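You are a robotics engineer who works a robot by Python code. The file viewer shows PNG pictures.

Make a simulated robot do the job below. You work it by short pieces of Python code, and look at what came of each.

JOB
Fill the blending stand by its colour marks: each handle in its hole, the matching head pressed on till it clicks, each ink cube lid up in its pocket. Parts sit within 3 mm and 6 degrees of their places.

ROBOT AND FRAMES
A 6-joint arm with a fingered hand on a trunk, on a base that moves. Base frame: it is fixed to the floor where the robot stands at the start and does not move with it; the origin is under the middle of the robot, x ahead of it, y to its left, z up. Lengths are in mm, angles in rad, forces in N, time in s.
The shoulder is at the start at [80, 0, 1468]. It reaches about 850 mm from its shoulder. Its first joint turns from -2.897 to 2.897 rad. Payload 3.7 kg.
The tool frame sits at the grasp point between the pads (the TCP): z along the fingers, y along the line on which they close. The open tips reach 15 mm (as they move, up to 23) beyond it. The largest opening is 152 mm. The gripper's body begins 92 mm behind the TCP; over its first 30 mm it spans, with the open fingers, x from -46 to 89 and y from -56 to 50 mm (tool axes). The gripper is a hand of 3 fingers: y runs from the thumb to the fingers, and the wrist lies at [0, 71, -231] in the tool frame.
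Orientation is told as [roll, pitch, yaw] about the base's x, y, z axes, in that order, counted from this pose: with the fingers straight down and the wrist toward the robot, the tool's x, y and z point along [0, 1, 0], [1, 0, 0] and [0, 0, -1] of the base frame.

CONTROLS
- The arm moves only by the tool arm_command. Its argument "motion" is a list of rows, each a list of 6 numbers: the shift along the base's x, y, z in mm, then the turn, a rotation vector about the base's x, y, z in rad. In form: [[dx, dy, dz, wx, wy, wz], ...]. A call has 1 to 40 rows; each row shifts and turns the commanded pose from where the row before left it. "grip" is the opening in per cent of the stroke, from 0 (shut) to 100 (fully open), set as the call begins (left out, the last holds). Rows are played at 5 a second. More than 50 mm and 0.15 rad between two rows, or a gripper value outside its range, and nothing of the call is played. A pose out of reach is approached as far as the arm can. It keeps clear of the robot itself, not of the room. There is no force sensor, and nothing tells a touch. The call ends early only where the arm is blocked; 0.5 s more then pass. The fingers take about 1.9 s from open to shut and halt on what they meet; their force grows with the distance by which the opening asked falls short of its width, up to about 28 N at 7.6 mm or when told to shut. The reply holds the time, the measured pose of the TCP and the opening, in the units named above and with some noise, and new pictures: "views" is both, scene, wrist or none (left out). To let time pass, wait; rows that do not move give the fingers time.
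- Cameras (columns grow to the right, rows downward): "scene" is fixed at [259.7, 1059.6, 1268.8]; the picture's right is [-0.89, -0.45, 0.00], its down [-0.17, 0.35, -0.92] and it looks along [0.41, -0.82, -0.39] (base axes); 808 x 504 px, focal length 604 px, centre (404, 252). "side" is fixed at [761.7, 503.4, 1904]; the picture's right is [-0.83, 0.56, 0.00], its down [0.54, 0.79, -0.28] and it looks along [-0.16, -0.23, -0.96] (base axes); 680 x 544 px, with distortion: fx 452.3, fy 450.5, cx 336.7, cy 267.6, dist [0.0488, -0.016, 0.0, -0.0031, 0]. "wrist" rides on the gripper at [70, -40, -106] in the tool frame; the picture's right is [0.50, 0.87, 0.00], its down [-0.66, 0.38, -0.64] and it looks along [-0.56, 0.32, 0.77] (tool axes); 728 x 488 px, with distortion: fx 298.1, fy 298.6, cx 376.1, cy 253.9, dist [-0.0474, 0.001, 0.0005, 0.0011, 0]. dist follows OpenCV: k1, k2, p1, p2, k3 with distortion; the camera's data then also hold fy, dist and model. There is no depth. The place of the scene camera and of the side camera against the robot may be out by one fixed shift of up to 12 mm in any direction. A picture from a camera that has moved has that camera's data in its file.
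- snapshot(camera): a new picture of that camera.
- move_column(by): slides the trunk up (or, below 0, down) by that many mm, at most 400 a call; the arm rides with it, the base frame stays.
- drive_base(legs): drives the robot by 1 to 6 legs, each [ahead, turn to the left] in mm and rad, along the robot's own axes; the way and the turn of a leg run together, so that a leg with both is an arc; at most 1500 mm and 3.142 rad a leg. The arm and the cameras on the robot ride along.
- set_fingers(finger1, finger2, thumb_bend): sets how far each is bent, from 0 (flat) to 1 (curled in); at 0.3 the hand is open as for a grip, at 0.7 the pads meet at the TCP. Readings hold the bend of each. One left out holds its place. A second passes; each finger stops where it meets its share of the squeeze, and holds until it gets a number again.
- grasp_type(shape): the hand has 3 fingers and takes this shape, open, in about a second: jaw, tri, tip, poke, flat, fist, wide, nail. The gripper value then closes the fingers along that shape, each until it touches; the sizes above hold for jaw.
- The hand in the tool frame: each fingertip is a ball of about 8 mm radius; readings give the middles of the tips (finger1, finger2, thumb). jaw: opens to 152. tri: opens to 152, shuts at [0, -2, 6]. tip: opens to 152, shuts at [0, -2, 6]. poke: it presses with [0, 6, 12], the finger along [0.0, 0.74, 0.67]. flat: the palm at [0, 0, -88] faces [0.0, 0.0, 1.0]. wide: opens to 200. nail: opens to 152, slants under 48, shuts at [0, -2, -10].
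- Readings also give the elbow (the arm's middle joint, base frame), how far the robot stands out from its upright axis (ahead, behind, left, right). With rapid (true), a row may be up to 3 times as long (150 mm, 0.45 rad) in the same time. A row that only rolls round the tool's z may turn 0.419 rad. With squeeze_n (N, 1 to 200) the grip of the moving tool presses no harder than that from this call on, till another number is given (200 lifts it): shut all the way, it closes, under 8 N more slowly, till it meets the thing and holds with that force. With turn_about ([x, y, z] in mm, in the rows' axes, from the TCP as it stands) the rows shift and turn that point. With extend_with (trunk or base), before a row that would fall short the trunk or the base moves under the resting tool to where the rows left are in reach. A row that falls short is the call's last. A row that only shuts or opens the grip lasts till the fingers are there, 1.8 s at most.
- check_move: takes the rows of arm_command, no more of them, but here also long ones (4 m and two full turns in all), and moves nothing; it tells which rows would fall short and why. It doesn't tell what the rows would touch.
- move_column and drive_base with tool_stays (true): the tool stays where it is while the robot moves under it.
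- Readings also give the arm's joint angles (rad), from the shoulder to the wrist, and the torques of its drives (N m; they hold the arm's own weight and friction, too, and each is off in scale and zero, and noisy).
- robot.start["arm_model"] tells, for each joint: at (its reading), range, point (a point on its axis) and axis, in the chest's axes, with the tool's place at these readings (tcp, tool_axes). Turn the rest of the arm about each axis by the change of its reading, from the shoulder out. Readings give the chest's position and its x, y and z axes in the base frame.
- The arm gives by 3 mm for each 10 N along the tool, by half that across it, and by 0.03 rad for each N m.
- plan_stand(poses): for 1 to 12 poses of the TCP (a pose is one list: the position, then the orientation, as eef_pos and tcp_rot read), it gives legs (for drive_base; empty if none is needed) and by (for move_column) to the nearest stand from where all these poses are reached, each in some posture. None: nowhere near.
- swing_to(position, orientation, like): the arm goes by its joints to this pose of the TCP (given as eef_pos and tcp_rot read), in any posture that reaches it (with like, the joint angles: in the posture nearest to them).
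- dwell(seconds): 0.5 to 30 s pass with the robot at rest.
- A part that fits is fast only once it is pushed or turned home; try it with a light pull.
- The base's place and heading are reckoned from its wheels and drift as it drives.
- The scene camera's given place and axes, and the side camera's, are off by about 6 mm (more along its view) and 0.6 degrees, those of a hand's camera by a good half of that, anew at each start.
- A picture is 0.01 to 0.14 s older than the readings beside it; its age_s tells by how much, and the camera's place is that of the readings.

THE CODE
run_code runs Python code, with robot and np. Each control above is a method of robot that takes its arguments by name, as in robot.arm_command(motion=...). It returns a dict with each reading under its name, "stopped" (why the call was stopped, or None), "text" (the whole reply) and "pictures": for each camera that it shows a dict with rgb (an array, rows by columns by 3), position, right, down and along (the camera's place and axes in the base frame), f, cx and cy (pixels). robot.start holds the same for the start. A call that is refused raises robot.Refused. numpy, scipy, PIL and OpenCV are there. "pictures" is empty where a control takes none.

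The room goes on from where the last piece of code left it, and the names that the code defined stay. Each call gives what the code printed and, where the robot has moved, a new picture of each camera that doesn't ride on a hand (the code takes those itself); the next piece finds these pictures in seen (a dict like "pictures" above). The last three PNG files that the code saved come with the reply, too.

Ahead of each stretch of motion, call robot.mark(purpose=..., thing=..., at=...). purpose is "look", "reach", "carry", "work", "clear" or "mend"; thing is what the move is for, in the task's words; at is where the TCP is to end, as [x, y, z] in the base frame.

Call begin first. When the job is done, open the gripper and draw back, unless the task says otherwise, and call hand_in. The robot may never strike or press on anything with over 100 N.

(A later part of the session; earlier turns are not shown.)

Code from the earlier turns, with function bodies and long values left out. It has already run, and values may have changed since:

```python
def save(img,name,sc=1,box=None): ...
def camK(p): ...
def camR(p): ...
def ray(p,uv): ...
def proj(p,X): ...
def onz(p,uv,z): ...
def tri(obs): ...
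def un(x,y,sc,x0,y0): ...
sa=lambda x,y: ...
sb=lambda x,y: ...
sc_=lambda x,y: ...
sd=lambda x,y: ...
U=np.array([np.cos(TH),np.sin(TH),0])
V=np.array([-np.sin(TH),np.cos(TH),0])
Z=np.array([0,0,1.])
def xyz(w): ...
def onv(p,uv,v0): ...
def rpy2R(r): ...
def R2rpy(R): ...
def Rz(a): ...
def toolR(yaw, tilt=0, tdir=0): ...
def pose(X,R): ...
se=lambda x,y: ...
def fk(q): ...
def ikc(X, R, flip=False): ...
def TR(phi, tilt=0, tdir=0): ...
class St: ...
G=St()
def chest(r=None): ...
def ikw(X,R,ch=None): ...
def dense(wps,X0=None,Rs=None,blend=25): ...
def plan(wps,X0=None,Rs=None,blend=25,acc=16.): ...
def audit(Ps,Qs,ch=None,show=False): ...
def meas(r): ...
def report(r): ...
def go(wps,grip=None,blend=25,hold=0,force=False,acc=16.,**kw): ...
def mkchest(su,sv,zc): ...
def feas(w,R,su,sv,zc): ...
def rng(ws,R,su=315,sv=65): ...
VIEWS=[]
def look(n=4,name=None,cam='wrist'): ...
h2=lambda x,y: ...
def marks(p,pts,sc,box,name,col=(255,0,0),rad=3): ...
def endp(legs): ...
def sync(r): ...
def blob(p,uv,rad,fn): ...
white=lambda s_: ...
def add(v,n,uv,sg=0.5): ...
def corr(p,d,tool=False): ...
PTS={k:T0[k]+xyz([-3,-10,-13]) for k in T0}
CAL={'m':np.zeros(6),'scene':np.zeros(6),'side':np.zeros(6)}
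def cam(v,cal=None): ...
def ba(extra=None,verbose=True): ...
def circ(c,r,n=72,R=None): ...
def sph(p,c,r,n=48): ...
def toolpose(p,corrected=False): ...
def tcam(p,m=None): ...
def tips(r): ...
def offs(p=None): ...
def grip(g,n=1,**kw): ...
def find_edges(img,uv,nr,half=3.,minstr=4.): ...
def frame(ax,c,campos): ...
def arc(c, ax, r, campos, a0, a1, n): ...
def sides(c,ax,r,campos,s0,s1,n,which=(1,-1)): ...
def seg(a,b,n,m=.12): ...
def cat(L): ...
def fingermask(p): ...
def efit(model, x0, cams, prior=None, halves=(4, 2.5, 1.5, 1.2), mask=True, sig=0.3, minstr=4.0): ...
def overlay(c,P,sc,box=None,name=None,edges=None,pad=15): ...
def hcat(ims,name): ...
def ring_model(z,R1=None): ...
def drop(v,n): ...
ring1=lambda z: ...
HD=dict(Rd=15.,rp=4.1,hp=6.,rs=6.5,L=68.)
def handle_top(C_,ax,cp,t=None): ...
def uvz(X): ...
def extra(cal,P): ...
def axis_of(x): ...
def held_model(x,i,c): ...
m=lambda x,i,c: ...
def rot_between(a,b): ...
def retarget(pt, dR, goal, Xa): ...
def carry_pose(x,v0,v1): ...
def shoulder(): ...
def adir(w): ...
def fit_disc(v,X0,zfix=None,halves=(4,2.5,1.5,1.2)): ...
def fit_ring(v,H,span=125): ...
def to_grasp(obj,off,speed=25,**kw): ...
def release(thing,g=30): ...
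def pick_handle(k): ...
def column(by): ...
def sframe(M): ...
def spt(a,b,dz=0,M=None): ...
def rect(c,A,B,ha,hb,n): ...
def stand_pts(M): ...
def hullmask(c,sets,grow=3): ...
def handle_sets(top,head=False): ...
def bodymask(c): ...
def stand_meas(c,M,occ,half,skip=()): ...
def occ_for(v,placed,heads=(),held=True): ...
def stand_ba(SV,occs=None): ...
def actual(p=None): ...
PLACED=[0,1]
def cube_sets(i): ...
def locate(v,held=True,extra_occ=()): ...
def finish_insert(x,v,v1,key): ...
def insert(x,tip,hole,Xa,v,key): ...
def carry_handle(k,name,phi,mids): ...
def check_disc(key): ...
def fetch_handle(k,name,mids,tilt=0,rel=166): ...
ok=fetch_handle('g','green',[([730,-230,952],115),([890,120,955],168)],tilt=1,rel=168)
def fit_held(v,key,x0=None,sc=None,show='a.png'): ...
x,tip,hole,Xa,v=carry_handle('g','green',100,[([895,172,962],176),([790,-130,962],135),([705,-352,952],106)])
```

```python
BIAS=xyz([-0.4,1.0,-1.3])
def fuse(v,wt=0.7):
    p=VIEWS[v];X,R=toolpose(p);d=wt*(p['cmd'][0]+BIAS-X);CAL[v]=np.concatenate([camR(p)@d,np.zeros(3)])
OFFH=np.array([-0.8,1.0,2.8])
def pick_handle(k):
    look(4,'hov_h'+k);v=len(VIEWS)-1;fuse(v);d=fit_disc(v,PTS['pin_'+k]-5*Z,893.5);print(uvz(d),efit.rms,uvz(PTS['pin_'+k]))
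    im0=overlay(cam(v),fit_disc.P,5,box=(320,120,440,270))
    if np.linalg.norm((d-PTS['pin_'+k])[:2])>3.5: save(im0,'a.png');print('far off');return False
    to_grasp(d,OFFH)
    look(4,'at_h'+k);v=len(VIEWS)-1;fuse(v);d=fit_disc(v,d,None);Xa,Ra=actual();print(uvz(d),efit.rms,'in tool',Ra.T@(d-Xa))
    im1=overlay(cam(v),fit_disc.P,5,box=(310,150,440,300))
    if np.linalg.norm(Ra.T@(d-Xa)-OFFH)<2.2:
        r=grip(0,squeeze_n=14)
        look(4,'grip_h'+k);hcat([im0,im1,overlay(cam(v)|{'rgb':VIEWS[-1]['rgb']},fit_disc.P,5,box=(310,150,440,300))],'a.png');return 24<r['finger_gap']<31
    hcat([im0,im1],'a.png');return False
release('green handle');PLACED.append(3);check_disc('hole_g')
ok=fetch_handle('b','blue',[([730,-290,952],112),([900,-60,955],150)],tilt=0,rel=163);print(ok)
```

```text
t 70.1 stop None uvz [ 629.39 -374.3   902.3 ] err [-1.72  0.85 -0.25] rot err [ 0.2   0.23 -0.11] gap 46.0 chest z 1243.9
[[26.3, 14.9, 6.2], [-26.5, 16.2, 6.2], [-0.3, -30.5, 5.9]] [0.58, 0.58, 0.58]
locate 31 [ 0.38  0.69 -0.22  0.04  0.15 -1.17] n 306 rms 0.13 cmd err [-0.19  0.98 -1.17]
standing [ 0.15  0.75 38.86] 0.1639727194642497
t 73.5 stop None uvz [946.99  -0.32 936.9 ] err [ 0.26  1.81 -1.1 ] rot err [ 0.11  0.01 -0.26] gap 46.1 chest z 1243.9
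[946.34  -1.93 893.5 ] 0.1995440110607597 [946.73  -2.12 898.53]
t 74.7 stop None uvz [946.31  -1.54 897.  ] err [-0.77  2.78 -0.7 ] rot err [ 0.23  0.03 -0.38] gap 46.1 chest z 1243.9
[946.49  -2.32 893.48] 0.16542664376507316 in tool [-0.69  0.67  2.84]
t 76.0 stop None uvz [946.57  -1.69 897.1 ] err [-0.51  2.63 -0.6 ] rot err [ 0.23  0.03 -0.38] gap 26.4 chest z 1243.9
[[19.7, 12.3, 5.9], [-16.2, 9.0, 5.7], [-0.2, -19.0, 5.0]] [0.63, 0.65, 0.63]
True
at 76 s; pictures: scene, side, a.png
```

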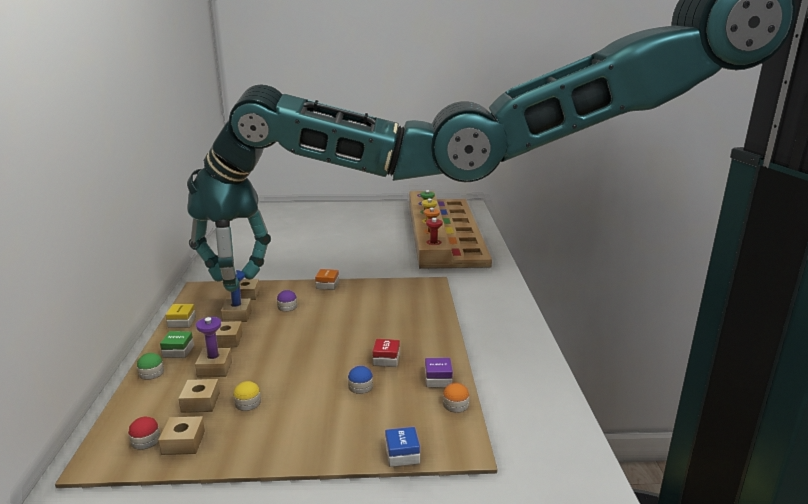

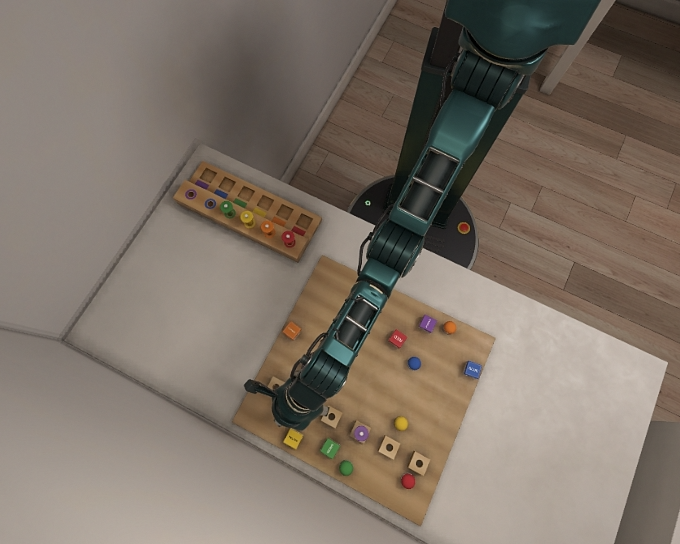

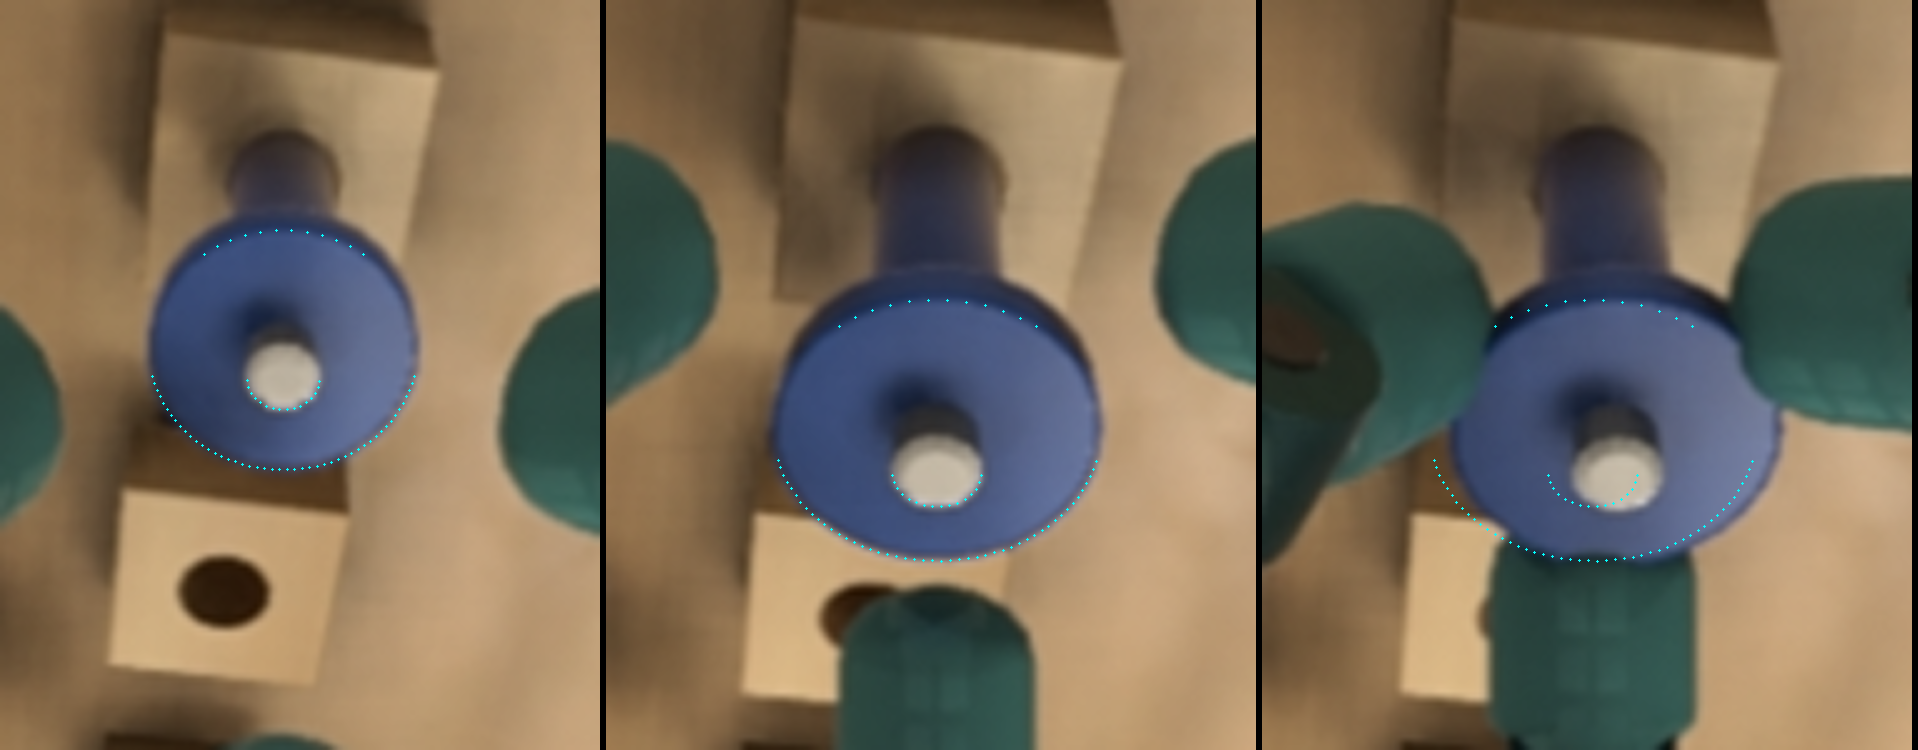

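```python
x,tip,hole,Xa,v=carry_handle('b','blue',95,[([905,-45,960],152),([800,-260,960],122),([700,-410,952],100)])
```

```text
t 79.6 stop None uvz [ 642.58 -429.44  940.8 ] err [-0.2   0.45 -1.2 ] rot err [-0.11  0.06  0.09] gap 26.0 chest z 1243.9
locate 35 [-0.51  0.58  0.32  1.37  0.11  0.26] n 347 rms 0.12 cmd err [-0.21  0.26 -2.48]
disc [ 641.71 -427.43  937.4 ] tilt% [-0.68  2.11] inl 117 rms 0.18 tip-hole [13.38 -0.94 13.19] tool [0.65 2.27 2.12]
at 80 s; pictures: scene, side, a.png
```

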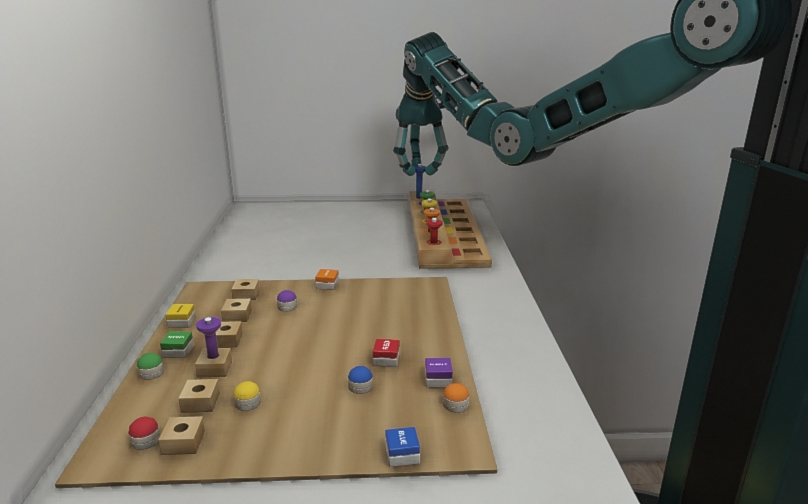

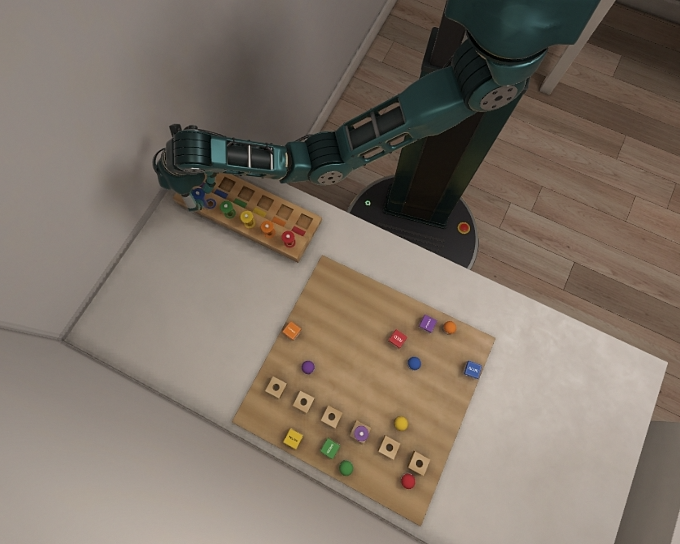

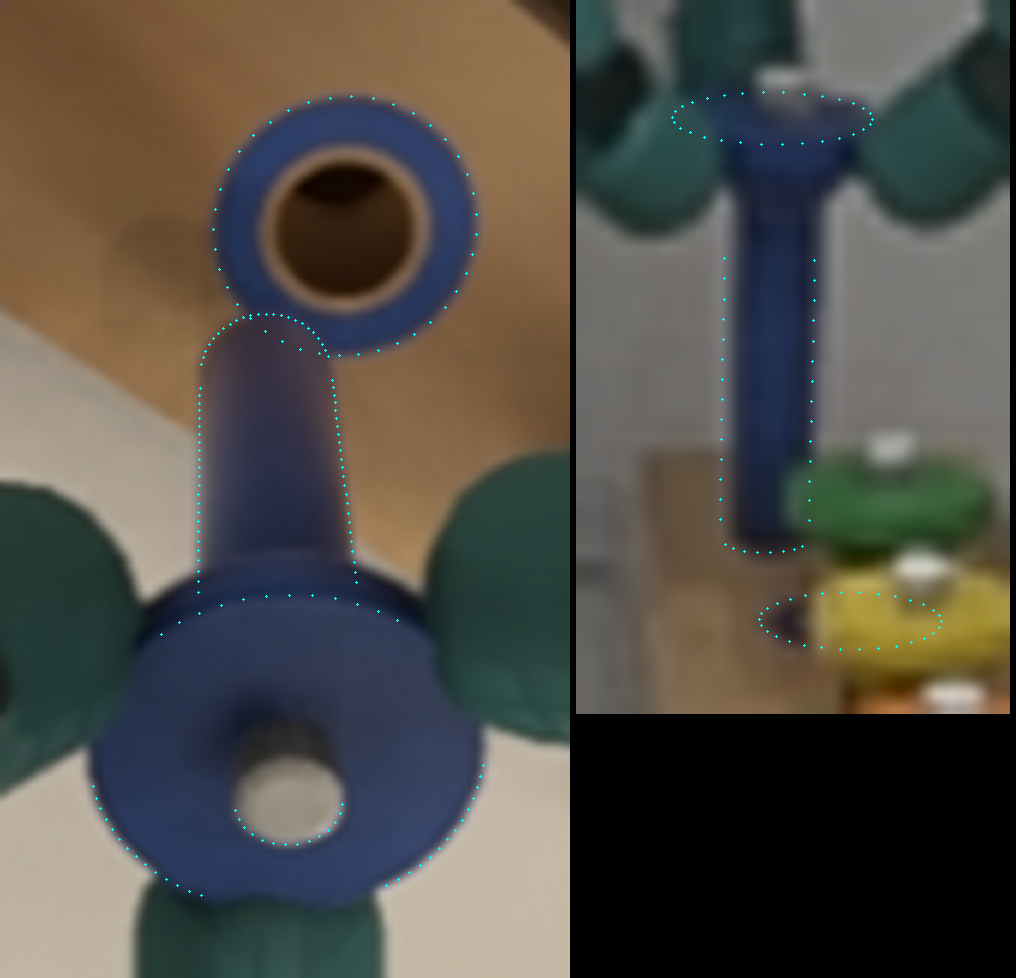

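```python
sh=insert(x,tip,hole,Xa,v,'hole_b')
save(VIEWS[v]['rgb'],'b.png',2)
save(seen['side']['rgb'],'c.png',5,(50,120,260,360))
```

```text
t 80.6 stop None uvz [ 630.87 -429.14  931.3 ] err [ 1.01  1.26 -0.97] rot err [ 0.07 -0.16  0.14] gap 26.0 chest z 1243.9
locate 36 [-0.33  0.38  0.15  0.85 -0.   -1.55] n 319 rms 0.13 cmd err [-0.    0.82 -2.01]
left [-0.59 -0.59 -3.97] [-0.56 -0.04]
t 81.8 stop None uvz [ 628.91 -430.    900.3 ] err [-0.42  0.93 -1.2 ] rot err [ 0.07 -0.16  0.14] gap 26.0 chest z 1243.9
locate 37 [ 0.56  0.75 -0.57  0.33  0.09  0.25] n 295 rms 0.13 cmd err [-0.22  0.86 -1.82]
disc-hole [-0.54  0.07 39.88]
shift in hand [ 0.02 -0.01]
at 82 s; pictures: scene, side, a.png, b.png, c.png
```

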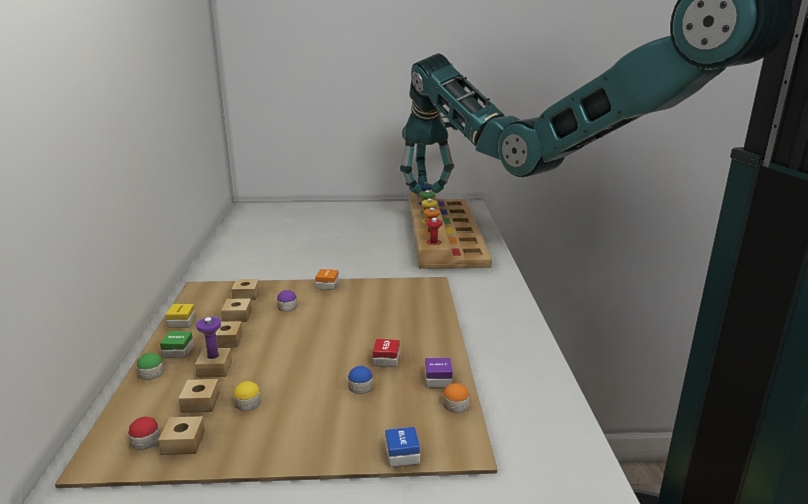

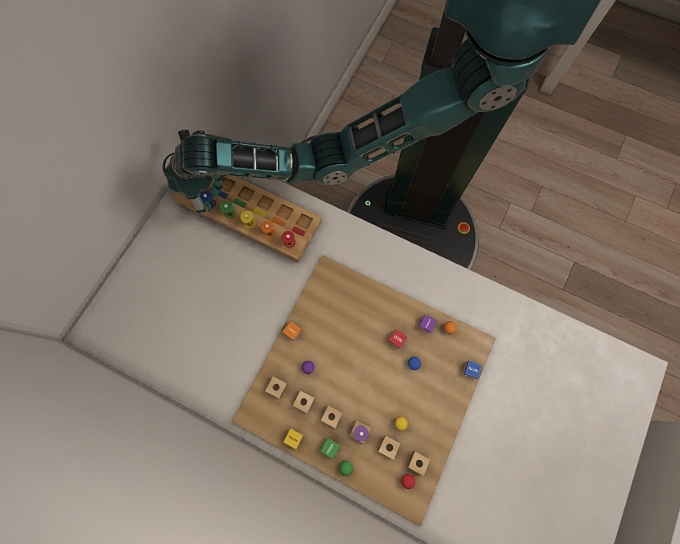

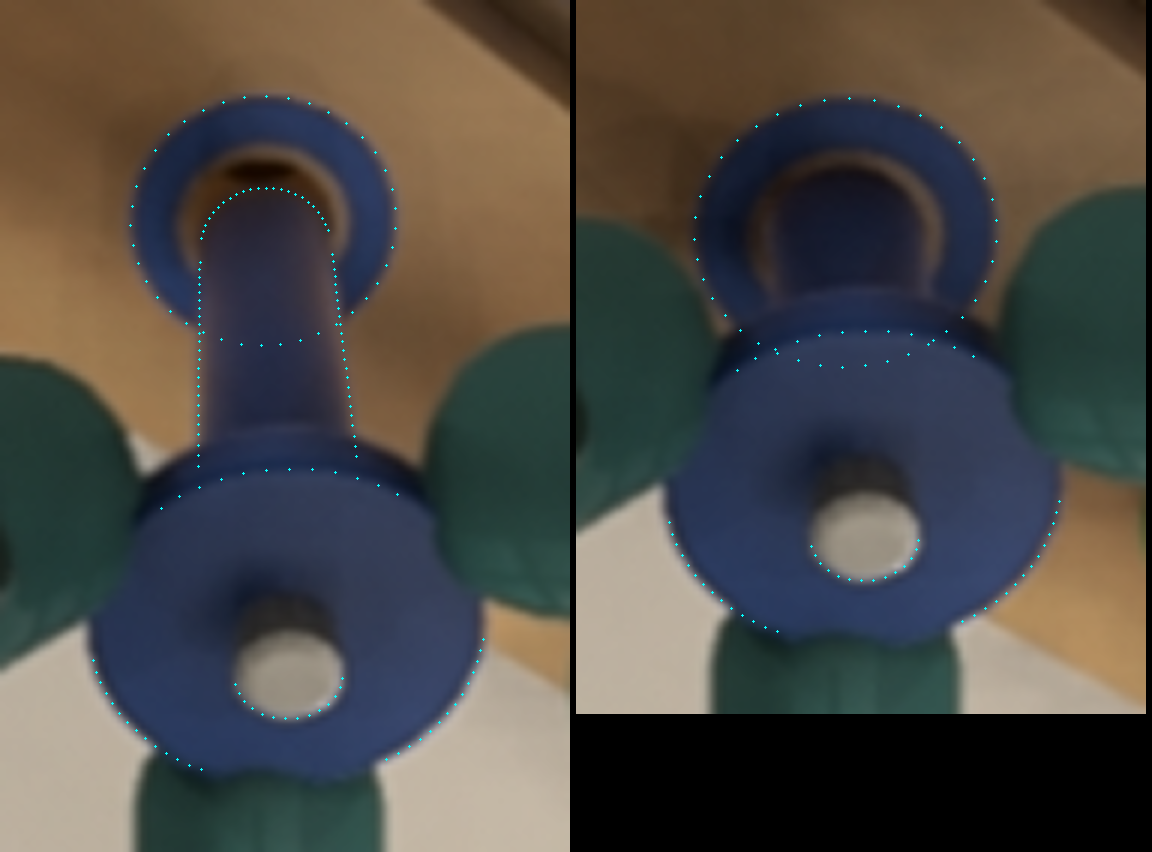

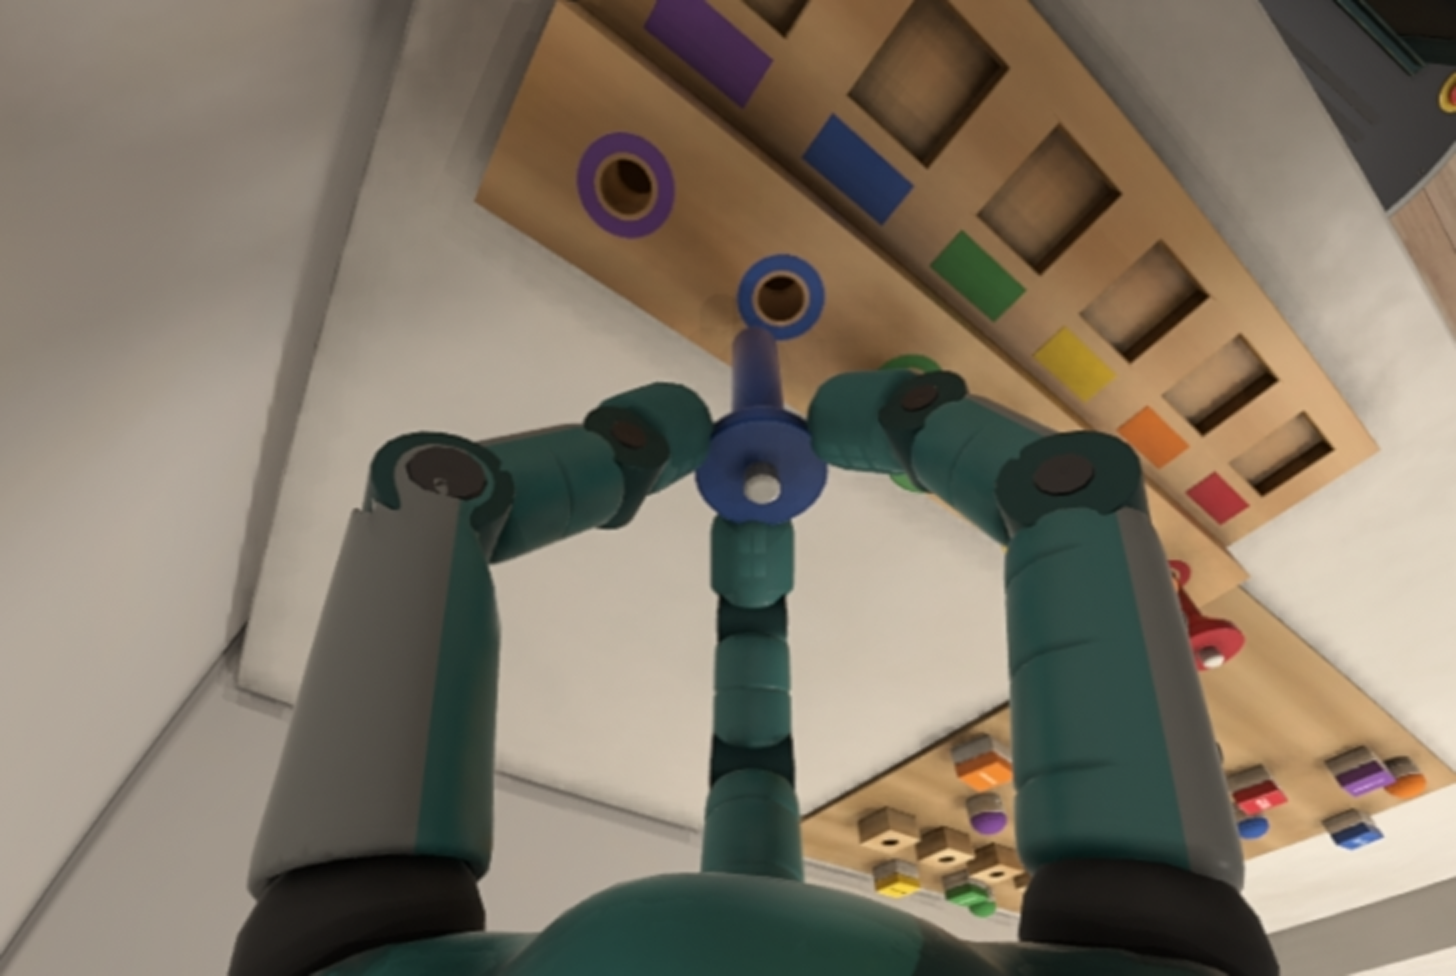

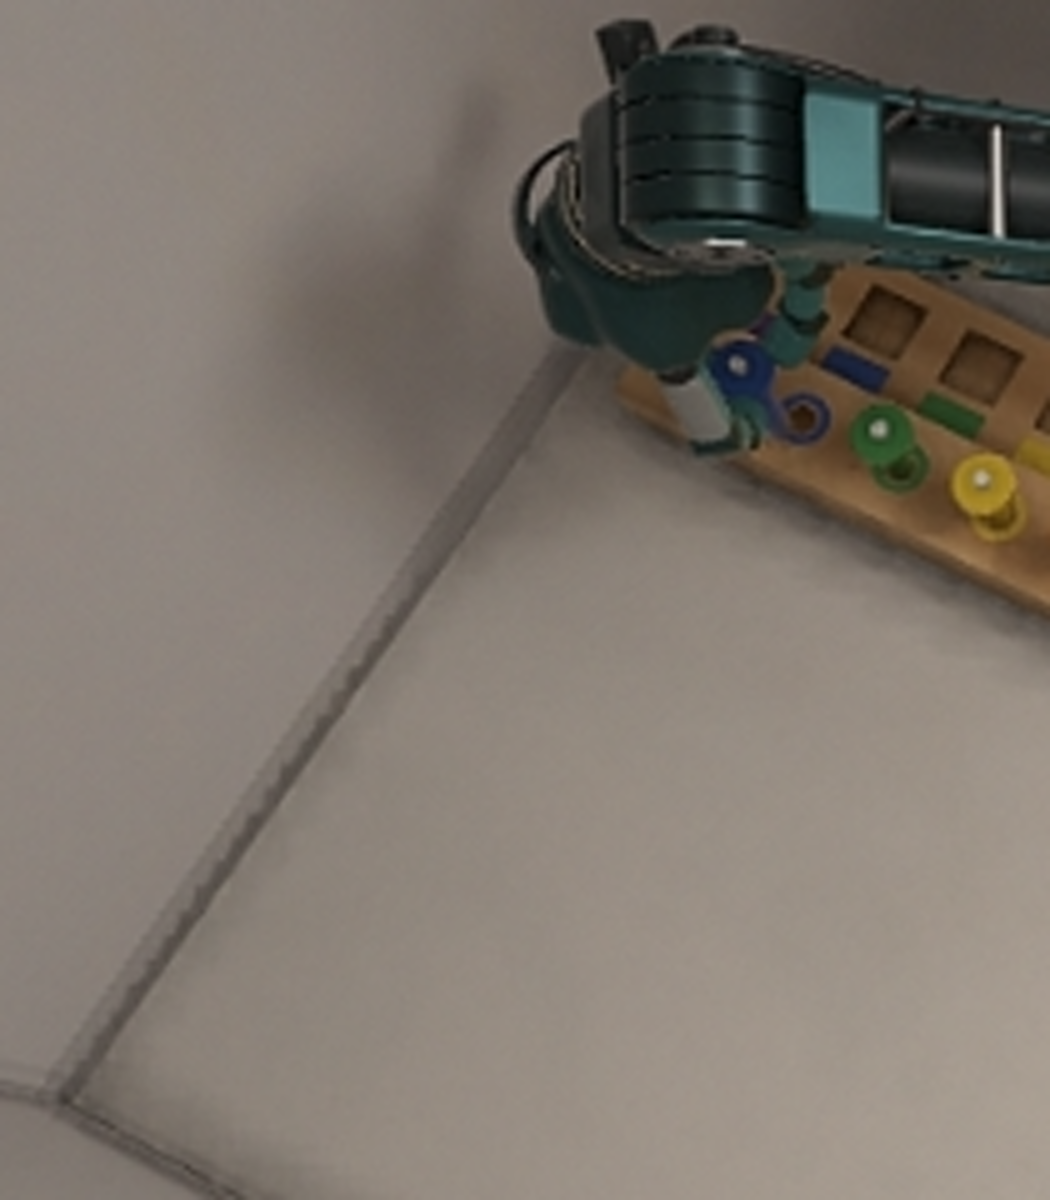

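```python
c=cam(v)
for px in [(415,0),(340,240),(300,400),(237,685)]: print('table end',uvz(onz(c,h2(*px),821.5)))
for px in [(293,705),(496,775),(698,838)]: print('table back',uvz(onz(c,h2(*px),821.5)))
cs=cam('scene');cd=cam('side')
for a,b in [((243,628),(232,196)),((120,795),None),((5,960),None)]:
    o,rr=ray(c,h2(*a));print('corner ray',[uvz(o+rr*(uu-o@U)/(rr@U)) for uu in(1080,1090,1100)])
for px in [(232,196),(222,100),(213,0)]:
    o,rr=ray(cs,px);print('scene corner',[uvz(o+rr*(vv-o@V)/(rr@V)) for vv in(-565,-585)])
print(uvz(PTS['hole_p']))
save(VIEWS[v]['rgb'],'a.png',6,(90,250,200,400))
# finger outline at the present grip, from the scene camera
sc1=look(12,cam='scene');cs=corr(sc1,CAL['scene']);Xa,Ra=actual()
def fpts(r,z): return [Xa+Ra@np.array([r*np.sin(a),r*np.cos(a),z]) for a in np.radians([60,-60,180])]
marks(cs,np.vstack(fpts(20,6)+fpts(38,-9)+fpts(56,-44)+fpts(38,-92)),10,(390,95,470,205),'b.png')
```

```text
table end [ 627.23 -562.29  821.5 ]
table end [ 712.18 -564.7   821.5 ]
table end [ 793.21 -565.24  821.5 ]
table end [1064.   -567.86  821.5 ]
table back [1066.29 -530.59  821.5 ]
table back [1077.17 -376.09  821.5 ]
table back [1087.12 -178.72  821.5 ]
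corner ray [array([1080.  , -590.92,  772.27]), array([1090.  , -593.21,  766.83]), array([1100. , -595.5,  761.4])]
corner ray [array([1080.  , -589.24,  900.2 ]), array([1090.  , -591.49,  897.31]), array([1100.  , -593.75,  894.41])]
corner ray [array([1080.  , -588.98,  989.02]), array([1090.  , -591.24,  987.9 ]), array([1100.  , -593.49,  986.77])]
scene corner [array([1068.41, -565.  ,  836.45]), array([1073.18, -585.  ,  830.17])]
scene corner [array([1066.34, -565.  , 1057.23]), array([1071.09, -585.  , 1054.16])]
scene corner [array([1061.55, -565.  , 1260.42]), array([1066.22, -585.  , 1260.31])]
[ 628.03 -483.89  857.73]
at 82 s; pictures: a.png, b.png
```

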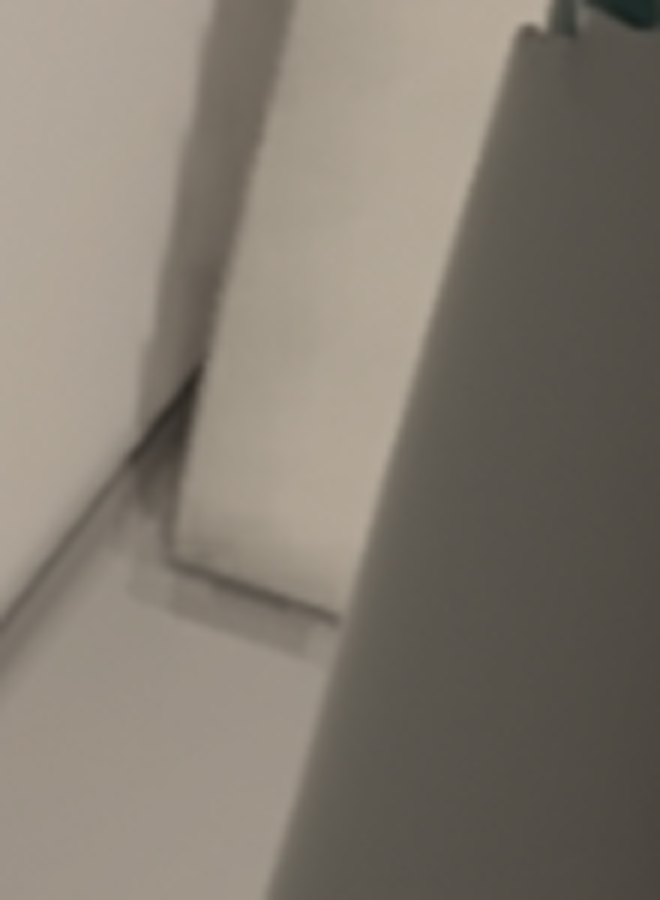

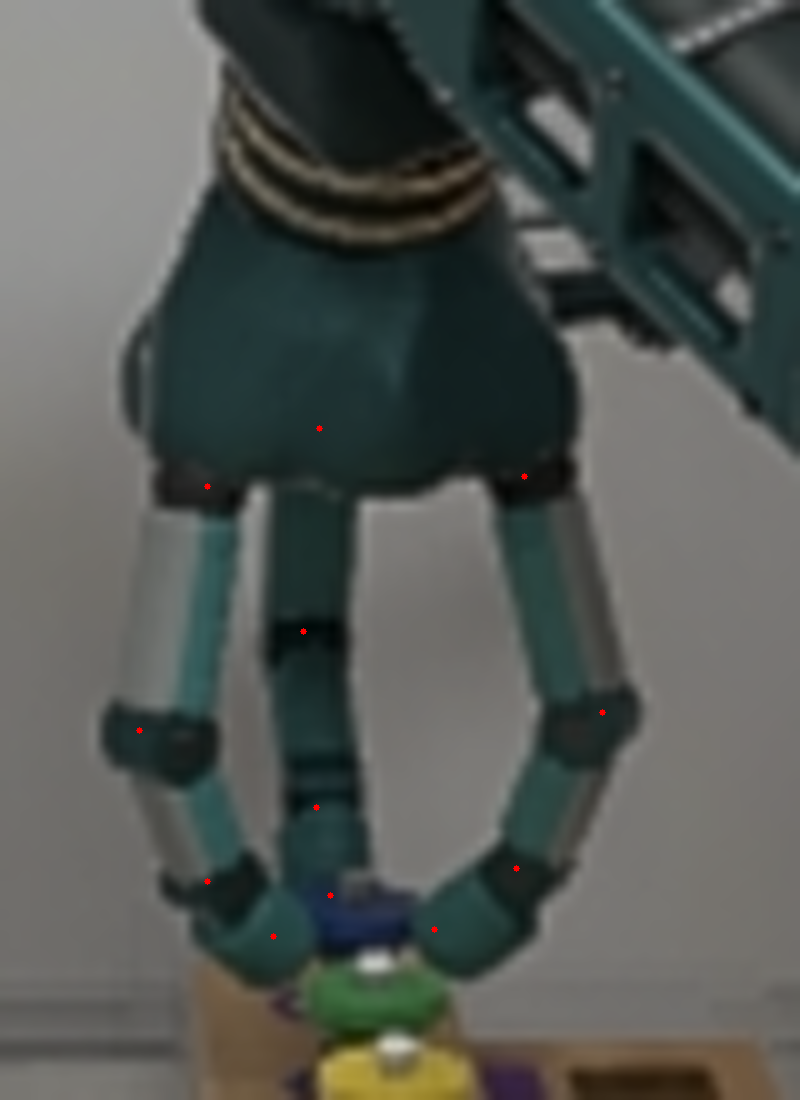

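```python
release('blue handle');PLACED.append(4);check_disc('hole_b')
BIAS=xyz([-0.3,0.9,-1.6])
ok=fetch_handle('p','purple',[([730,-330,952],108),([890,50,955],158)],tilt=0,rel=165);print(ok)
```

```text
t 83.0 stop None uvz [ 628.82 -429.95  900.5 ] err [-0.51  0.97 -1.  ] rot err [ 0.07 -0.16  0.14] gap 46.4 chest z 1243.9
[[27.1, 16.1, 6.7], [-27.1, 14.9, 5.8], [0.1, -29.3, 6.0]] [0.57, 0.58, 0.58]
locate 38 [ 0.57  0.81 -0.55  0.36 -0.08  0.39] n 293 rms 0.15 cmd err [-0.32  0.85 -1.61]
standing [ 0.61  0.66 38.96] 0.11796043919864437
t 87.3 stop None uvz [944.36 140.38 936.  ] err [-3.06  2.31 -2.  ] rot err [-0.18  0.3   0.19] gap 46.4 chest z 1243.9
[948.08 137.5  893.49] 0.1987714405117913 [947.42 138.07 898.48]
t 88.4 stop None uvz [947.79 137.91 897.4 ] err [-1.83  2.49 -0.65] rot err [-0.12  0.14  0.02] gap 46.4 chest z 1243.9
[947.61 138.83 891.59] 0.29620619132172615 in tool [-2.37  1.58  4.41]
False
at 88 s; pictures: scene, side, a.png
```

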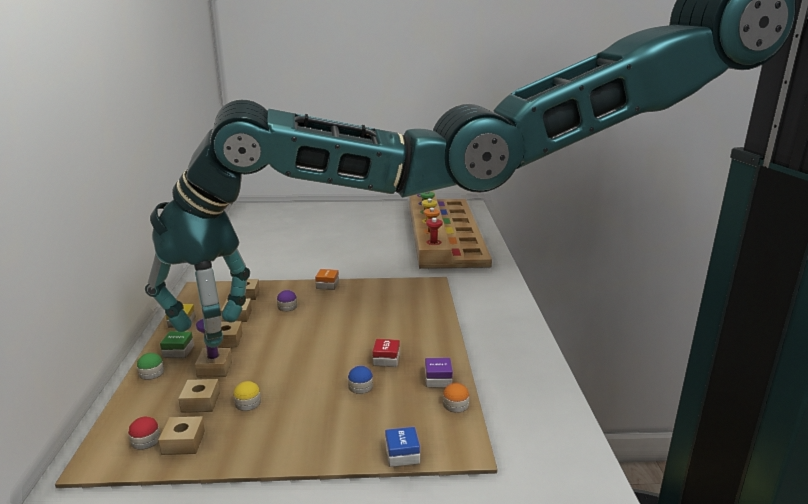

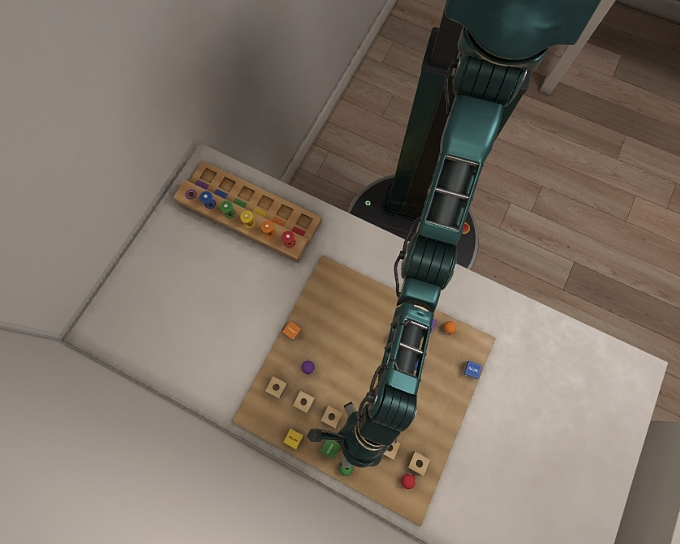

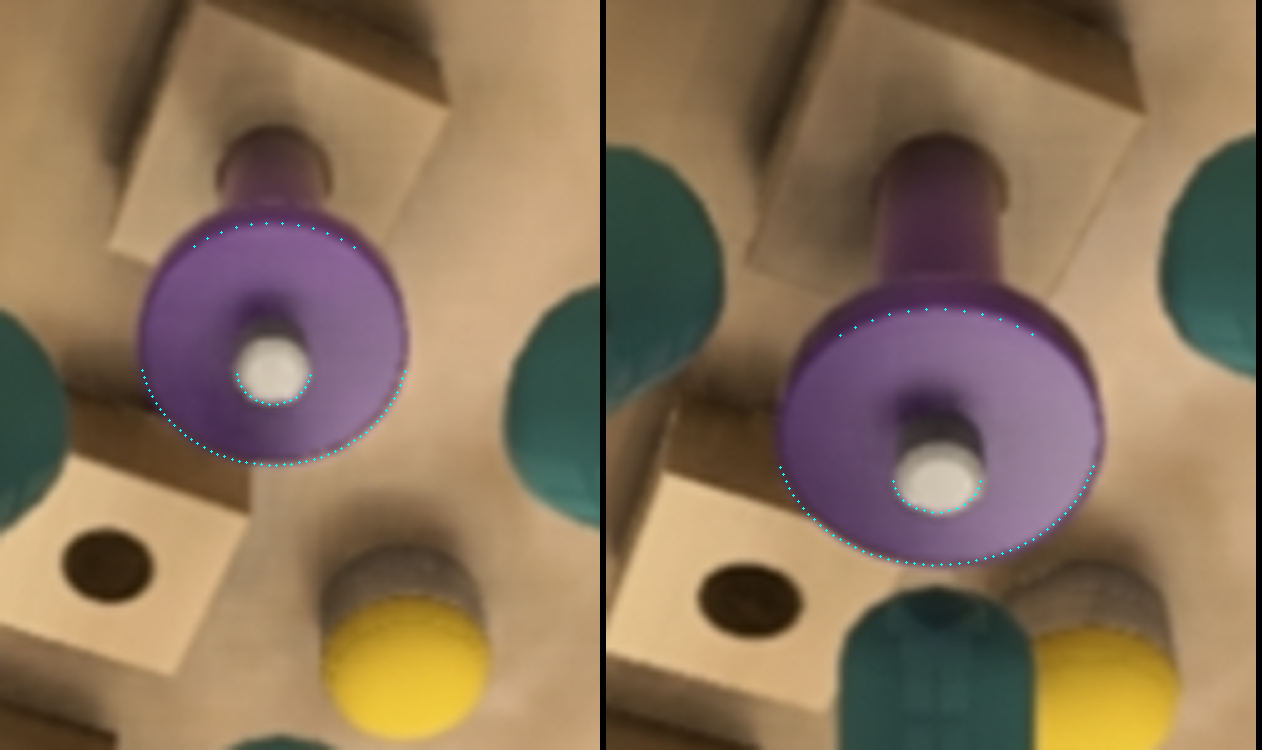

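```python
r=grip(0,squeeze_n=14)
assert 24<r['finger_gap']<31
x,tip,hole,Xa,v=carry_handle('p','purple',92,[([905,85,960],160),([800,-250,960],122),([695,-465,952],97)])
```

```text
t 89.7 stop None uvz [948.02 137.9  897.5 ] err [-1.61  2.48 -0.55] rot err [-0.07  0.03  0.02] gap 25.3 chest z 1243.9
[[17.3, 10.1, 5.6], [-18.5, 11.1, 5.7], [0.0, -20.0, 5.5]] [0.64, 0.63, 0.63]
t 94.4 stop None uvz [ 642.21 -484.75  942.1 ] err [0.17 1.14 0.1 ] rot err [ 0.16 -0.04  0.16] gap 25.7 chest z 1243.9
locate 41 [ 2.23  0.12  1.12 -0.21  1.58  0.49] n 351 rms 0.15 cmd err [-0.76  0.21 -0.78]
disc [ 644.53 -484.1   939.31] tilt% [1.79 1.  ] inl 108 rms 0.18 tip-hole [15.31 -0.88 15.1 ] tool [-3.32  1.45  1.91]
at 94 s; pictures: scene, side, a.png
```

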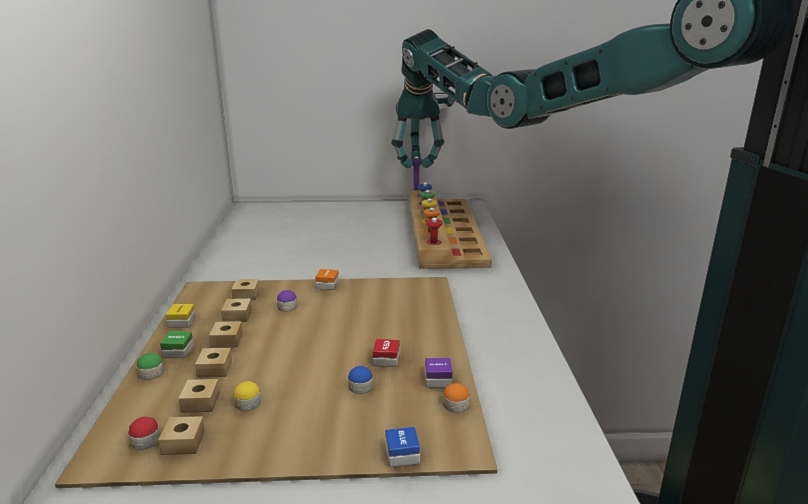

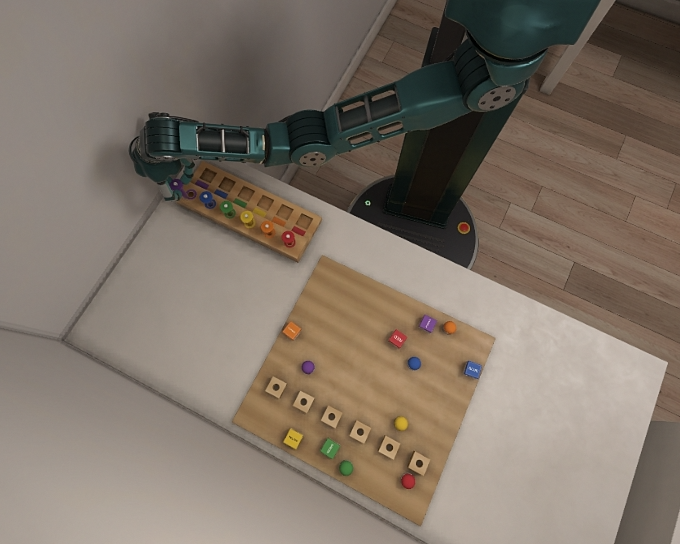

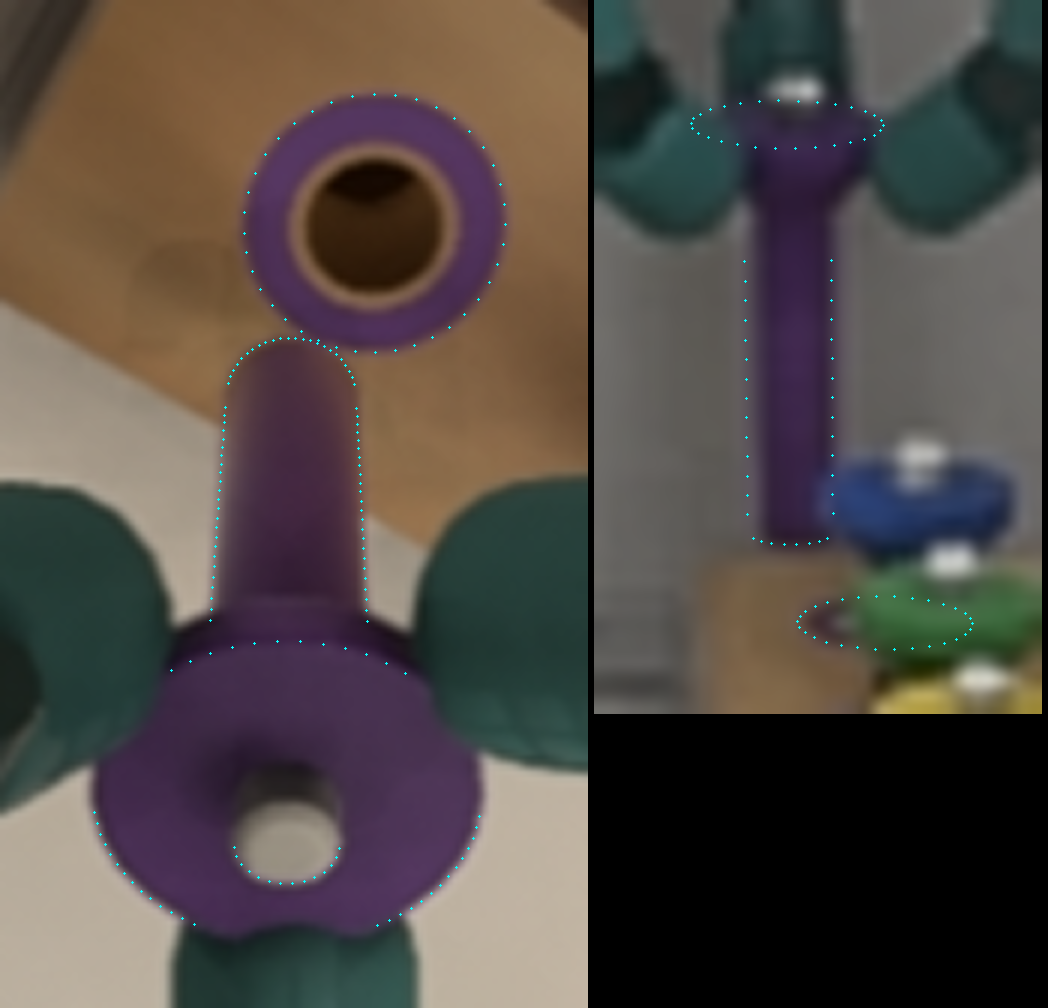

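```python
sh=insert(x,tip,hole,Xa,v,'hole_p')
print([(i,p['name']) for i,p in enumerate(VIEWS)][22:])
save(VIEWS[25]['rgb'],'b.png',2)
sc2=look(16,cam='scene')
hcat([marks(sc2,[],14,(228,372,268,416),None),marks(sc2,[],14,(342,358,380,398),None),marks(sc2,[],14,(438,376,476,418),None)],'c.png')
```

```text
t 95.7 stop None uvz [ 624.77 -484.26  929.7 ] err [-0.73  1.43 -0.64] rot err [ 0.05 -0.22  0.22] gap 26.1 chest z 1243.9
locate 42 [-0.19  0.39 -0.09  0.24 -0.51  0.46] n 283 rms 0.14 cmd err [-0.48  0.17 -1.81]
left [-0.15  0.24 -2.46] [0.19 0.31]
t 97.2 stop None uvz [ 624.68 -485.47  899.9 ] err [-0.68  0.01 -1.18] rot err [ 0.05 -0.22  0.22] gap 26.1 chest z 1243.9
locate 43 [ 0.16  0.92  0.38 -0.28  0.2   0.17] n 266 rms 0.15 cmd err [-0.81  0.35 -1.58]
disc-hole [-0.18  0.36 39.94]
shift in hand [-0.02  0.02]
[(22, 'near_hole_y'), (23, 'in_hole_y'), (24, 'rel_hole_y'), (25, 'hov_hg'), (26, 'at_hg'), (27, 'grip_hg'), (28, 'hov_hole_g'), (29, 'near_hole_g'), (30, 'in_hole_g'), (31, 'rel_hole_g'), (32, 'hov_hb'), (33, 'at_hb'), (34, 'grip_hb'), (35, 'hov_hole_b'), (36, 'near_hole_b'), (37, 'in_hole_b'), (38, 'rel_hole_b'), (39, 'hov_hp'), (40, 'at_hp'), (41, 'hov_hole_p'), (42, 'near_hole_p'), (43, 'in_hole_p')]
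at 97 s; pictures: scene, side, a.png, b.png, c.png
```

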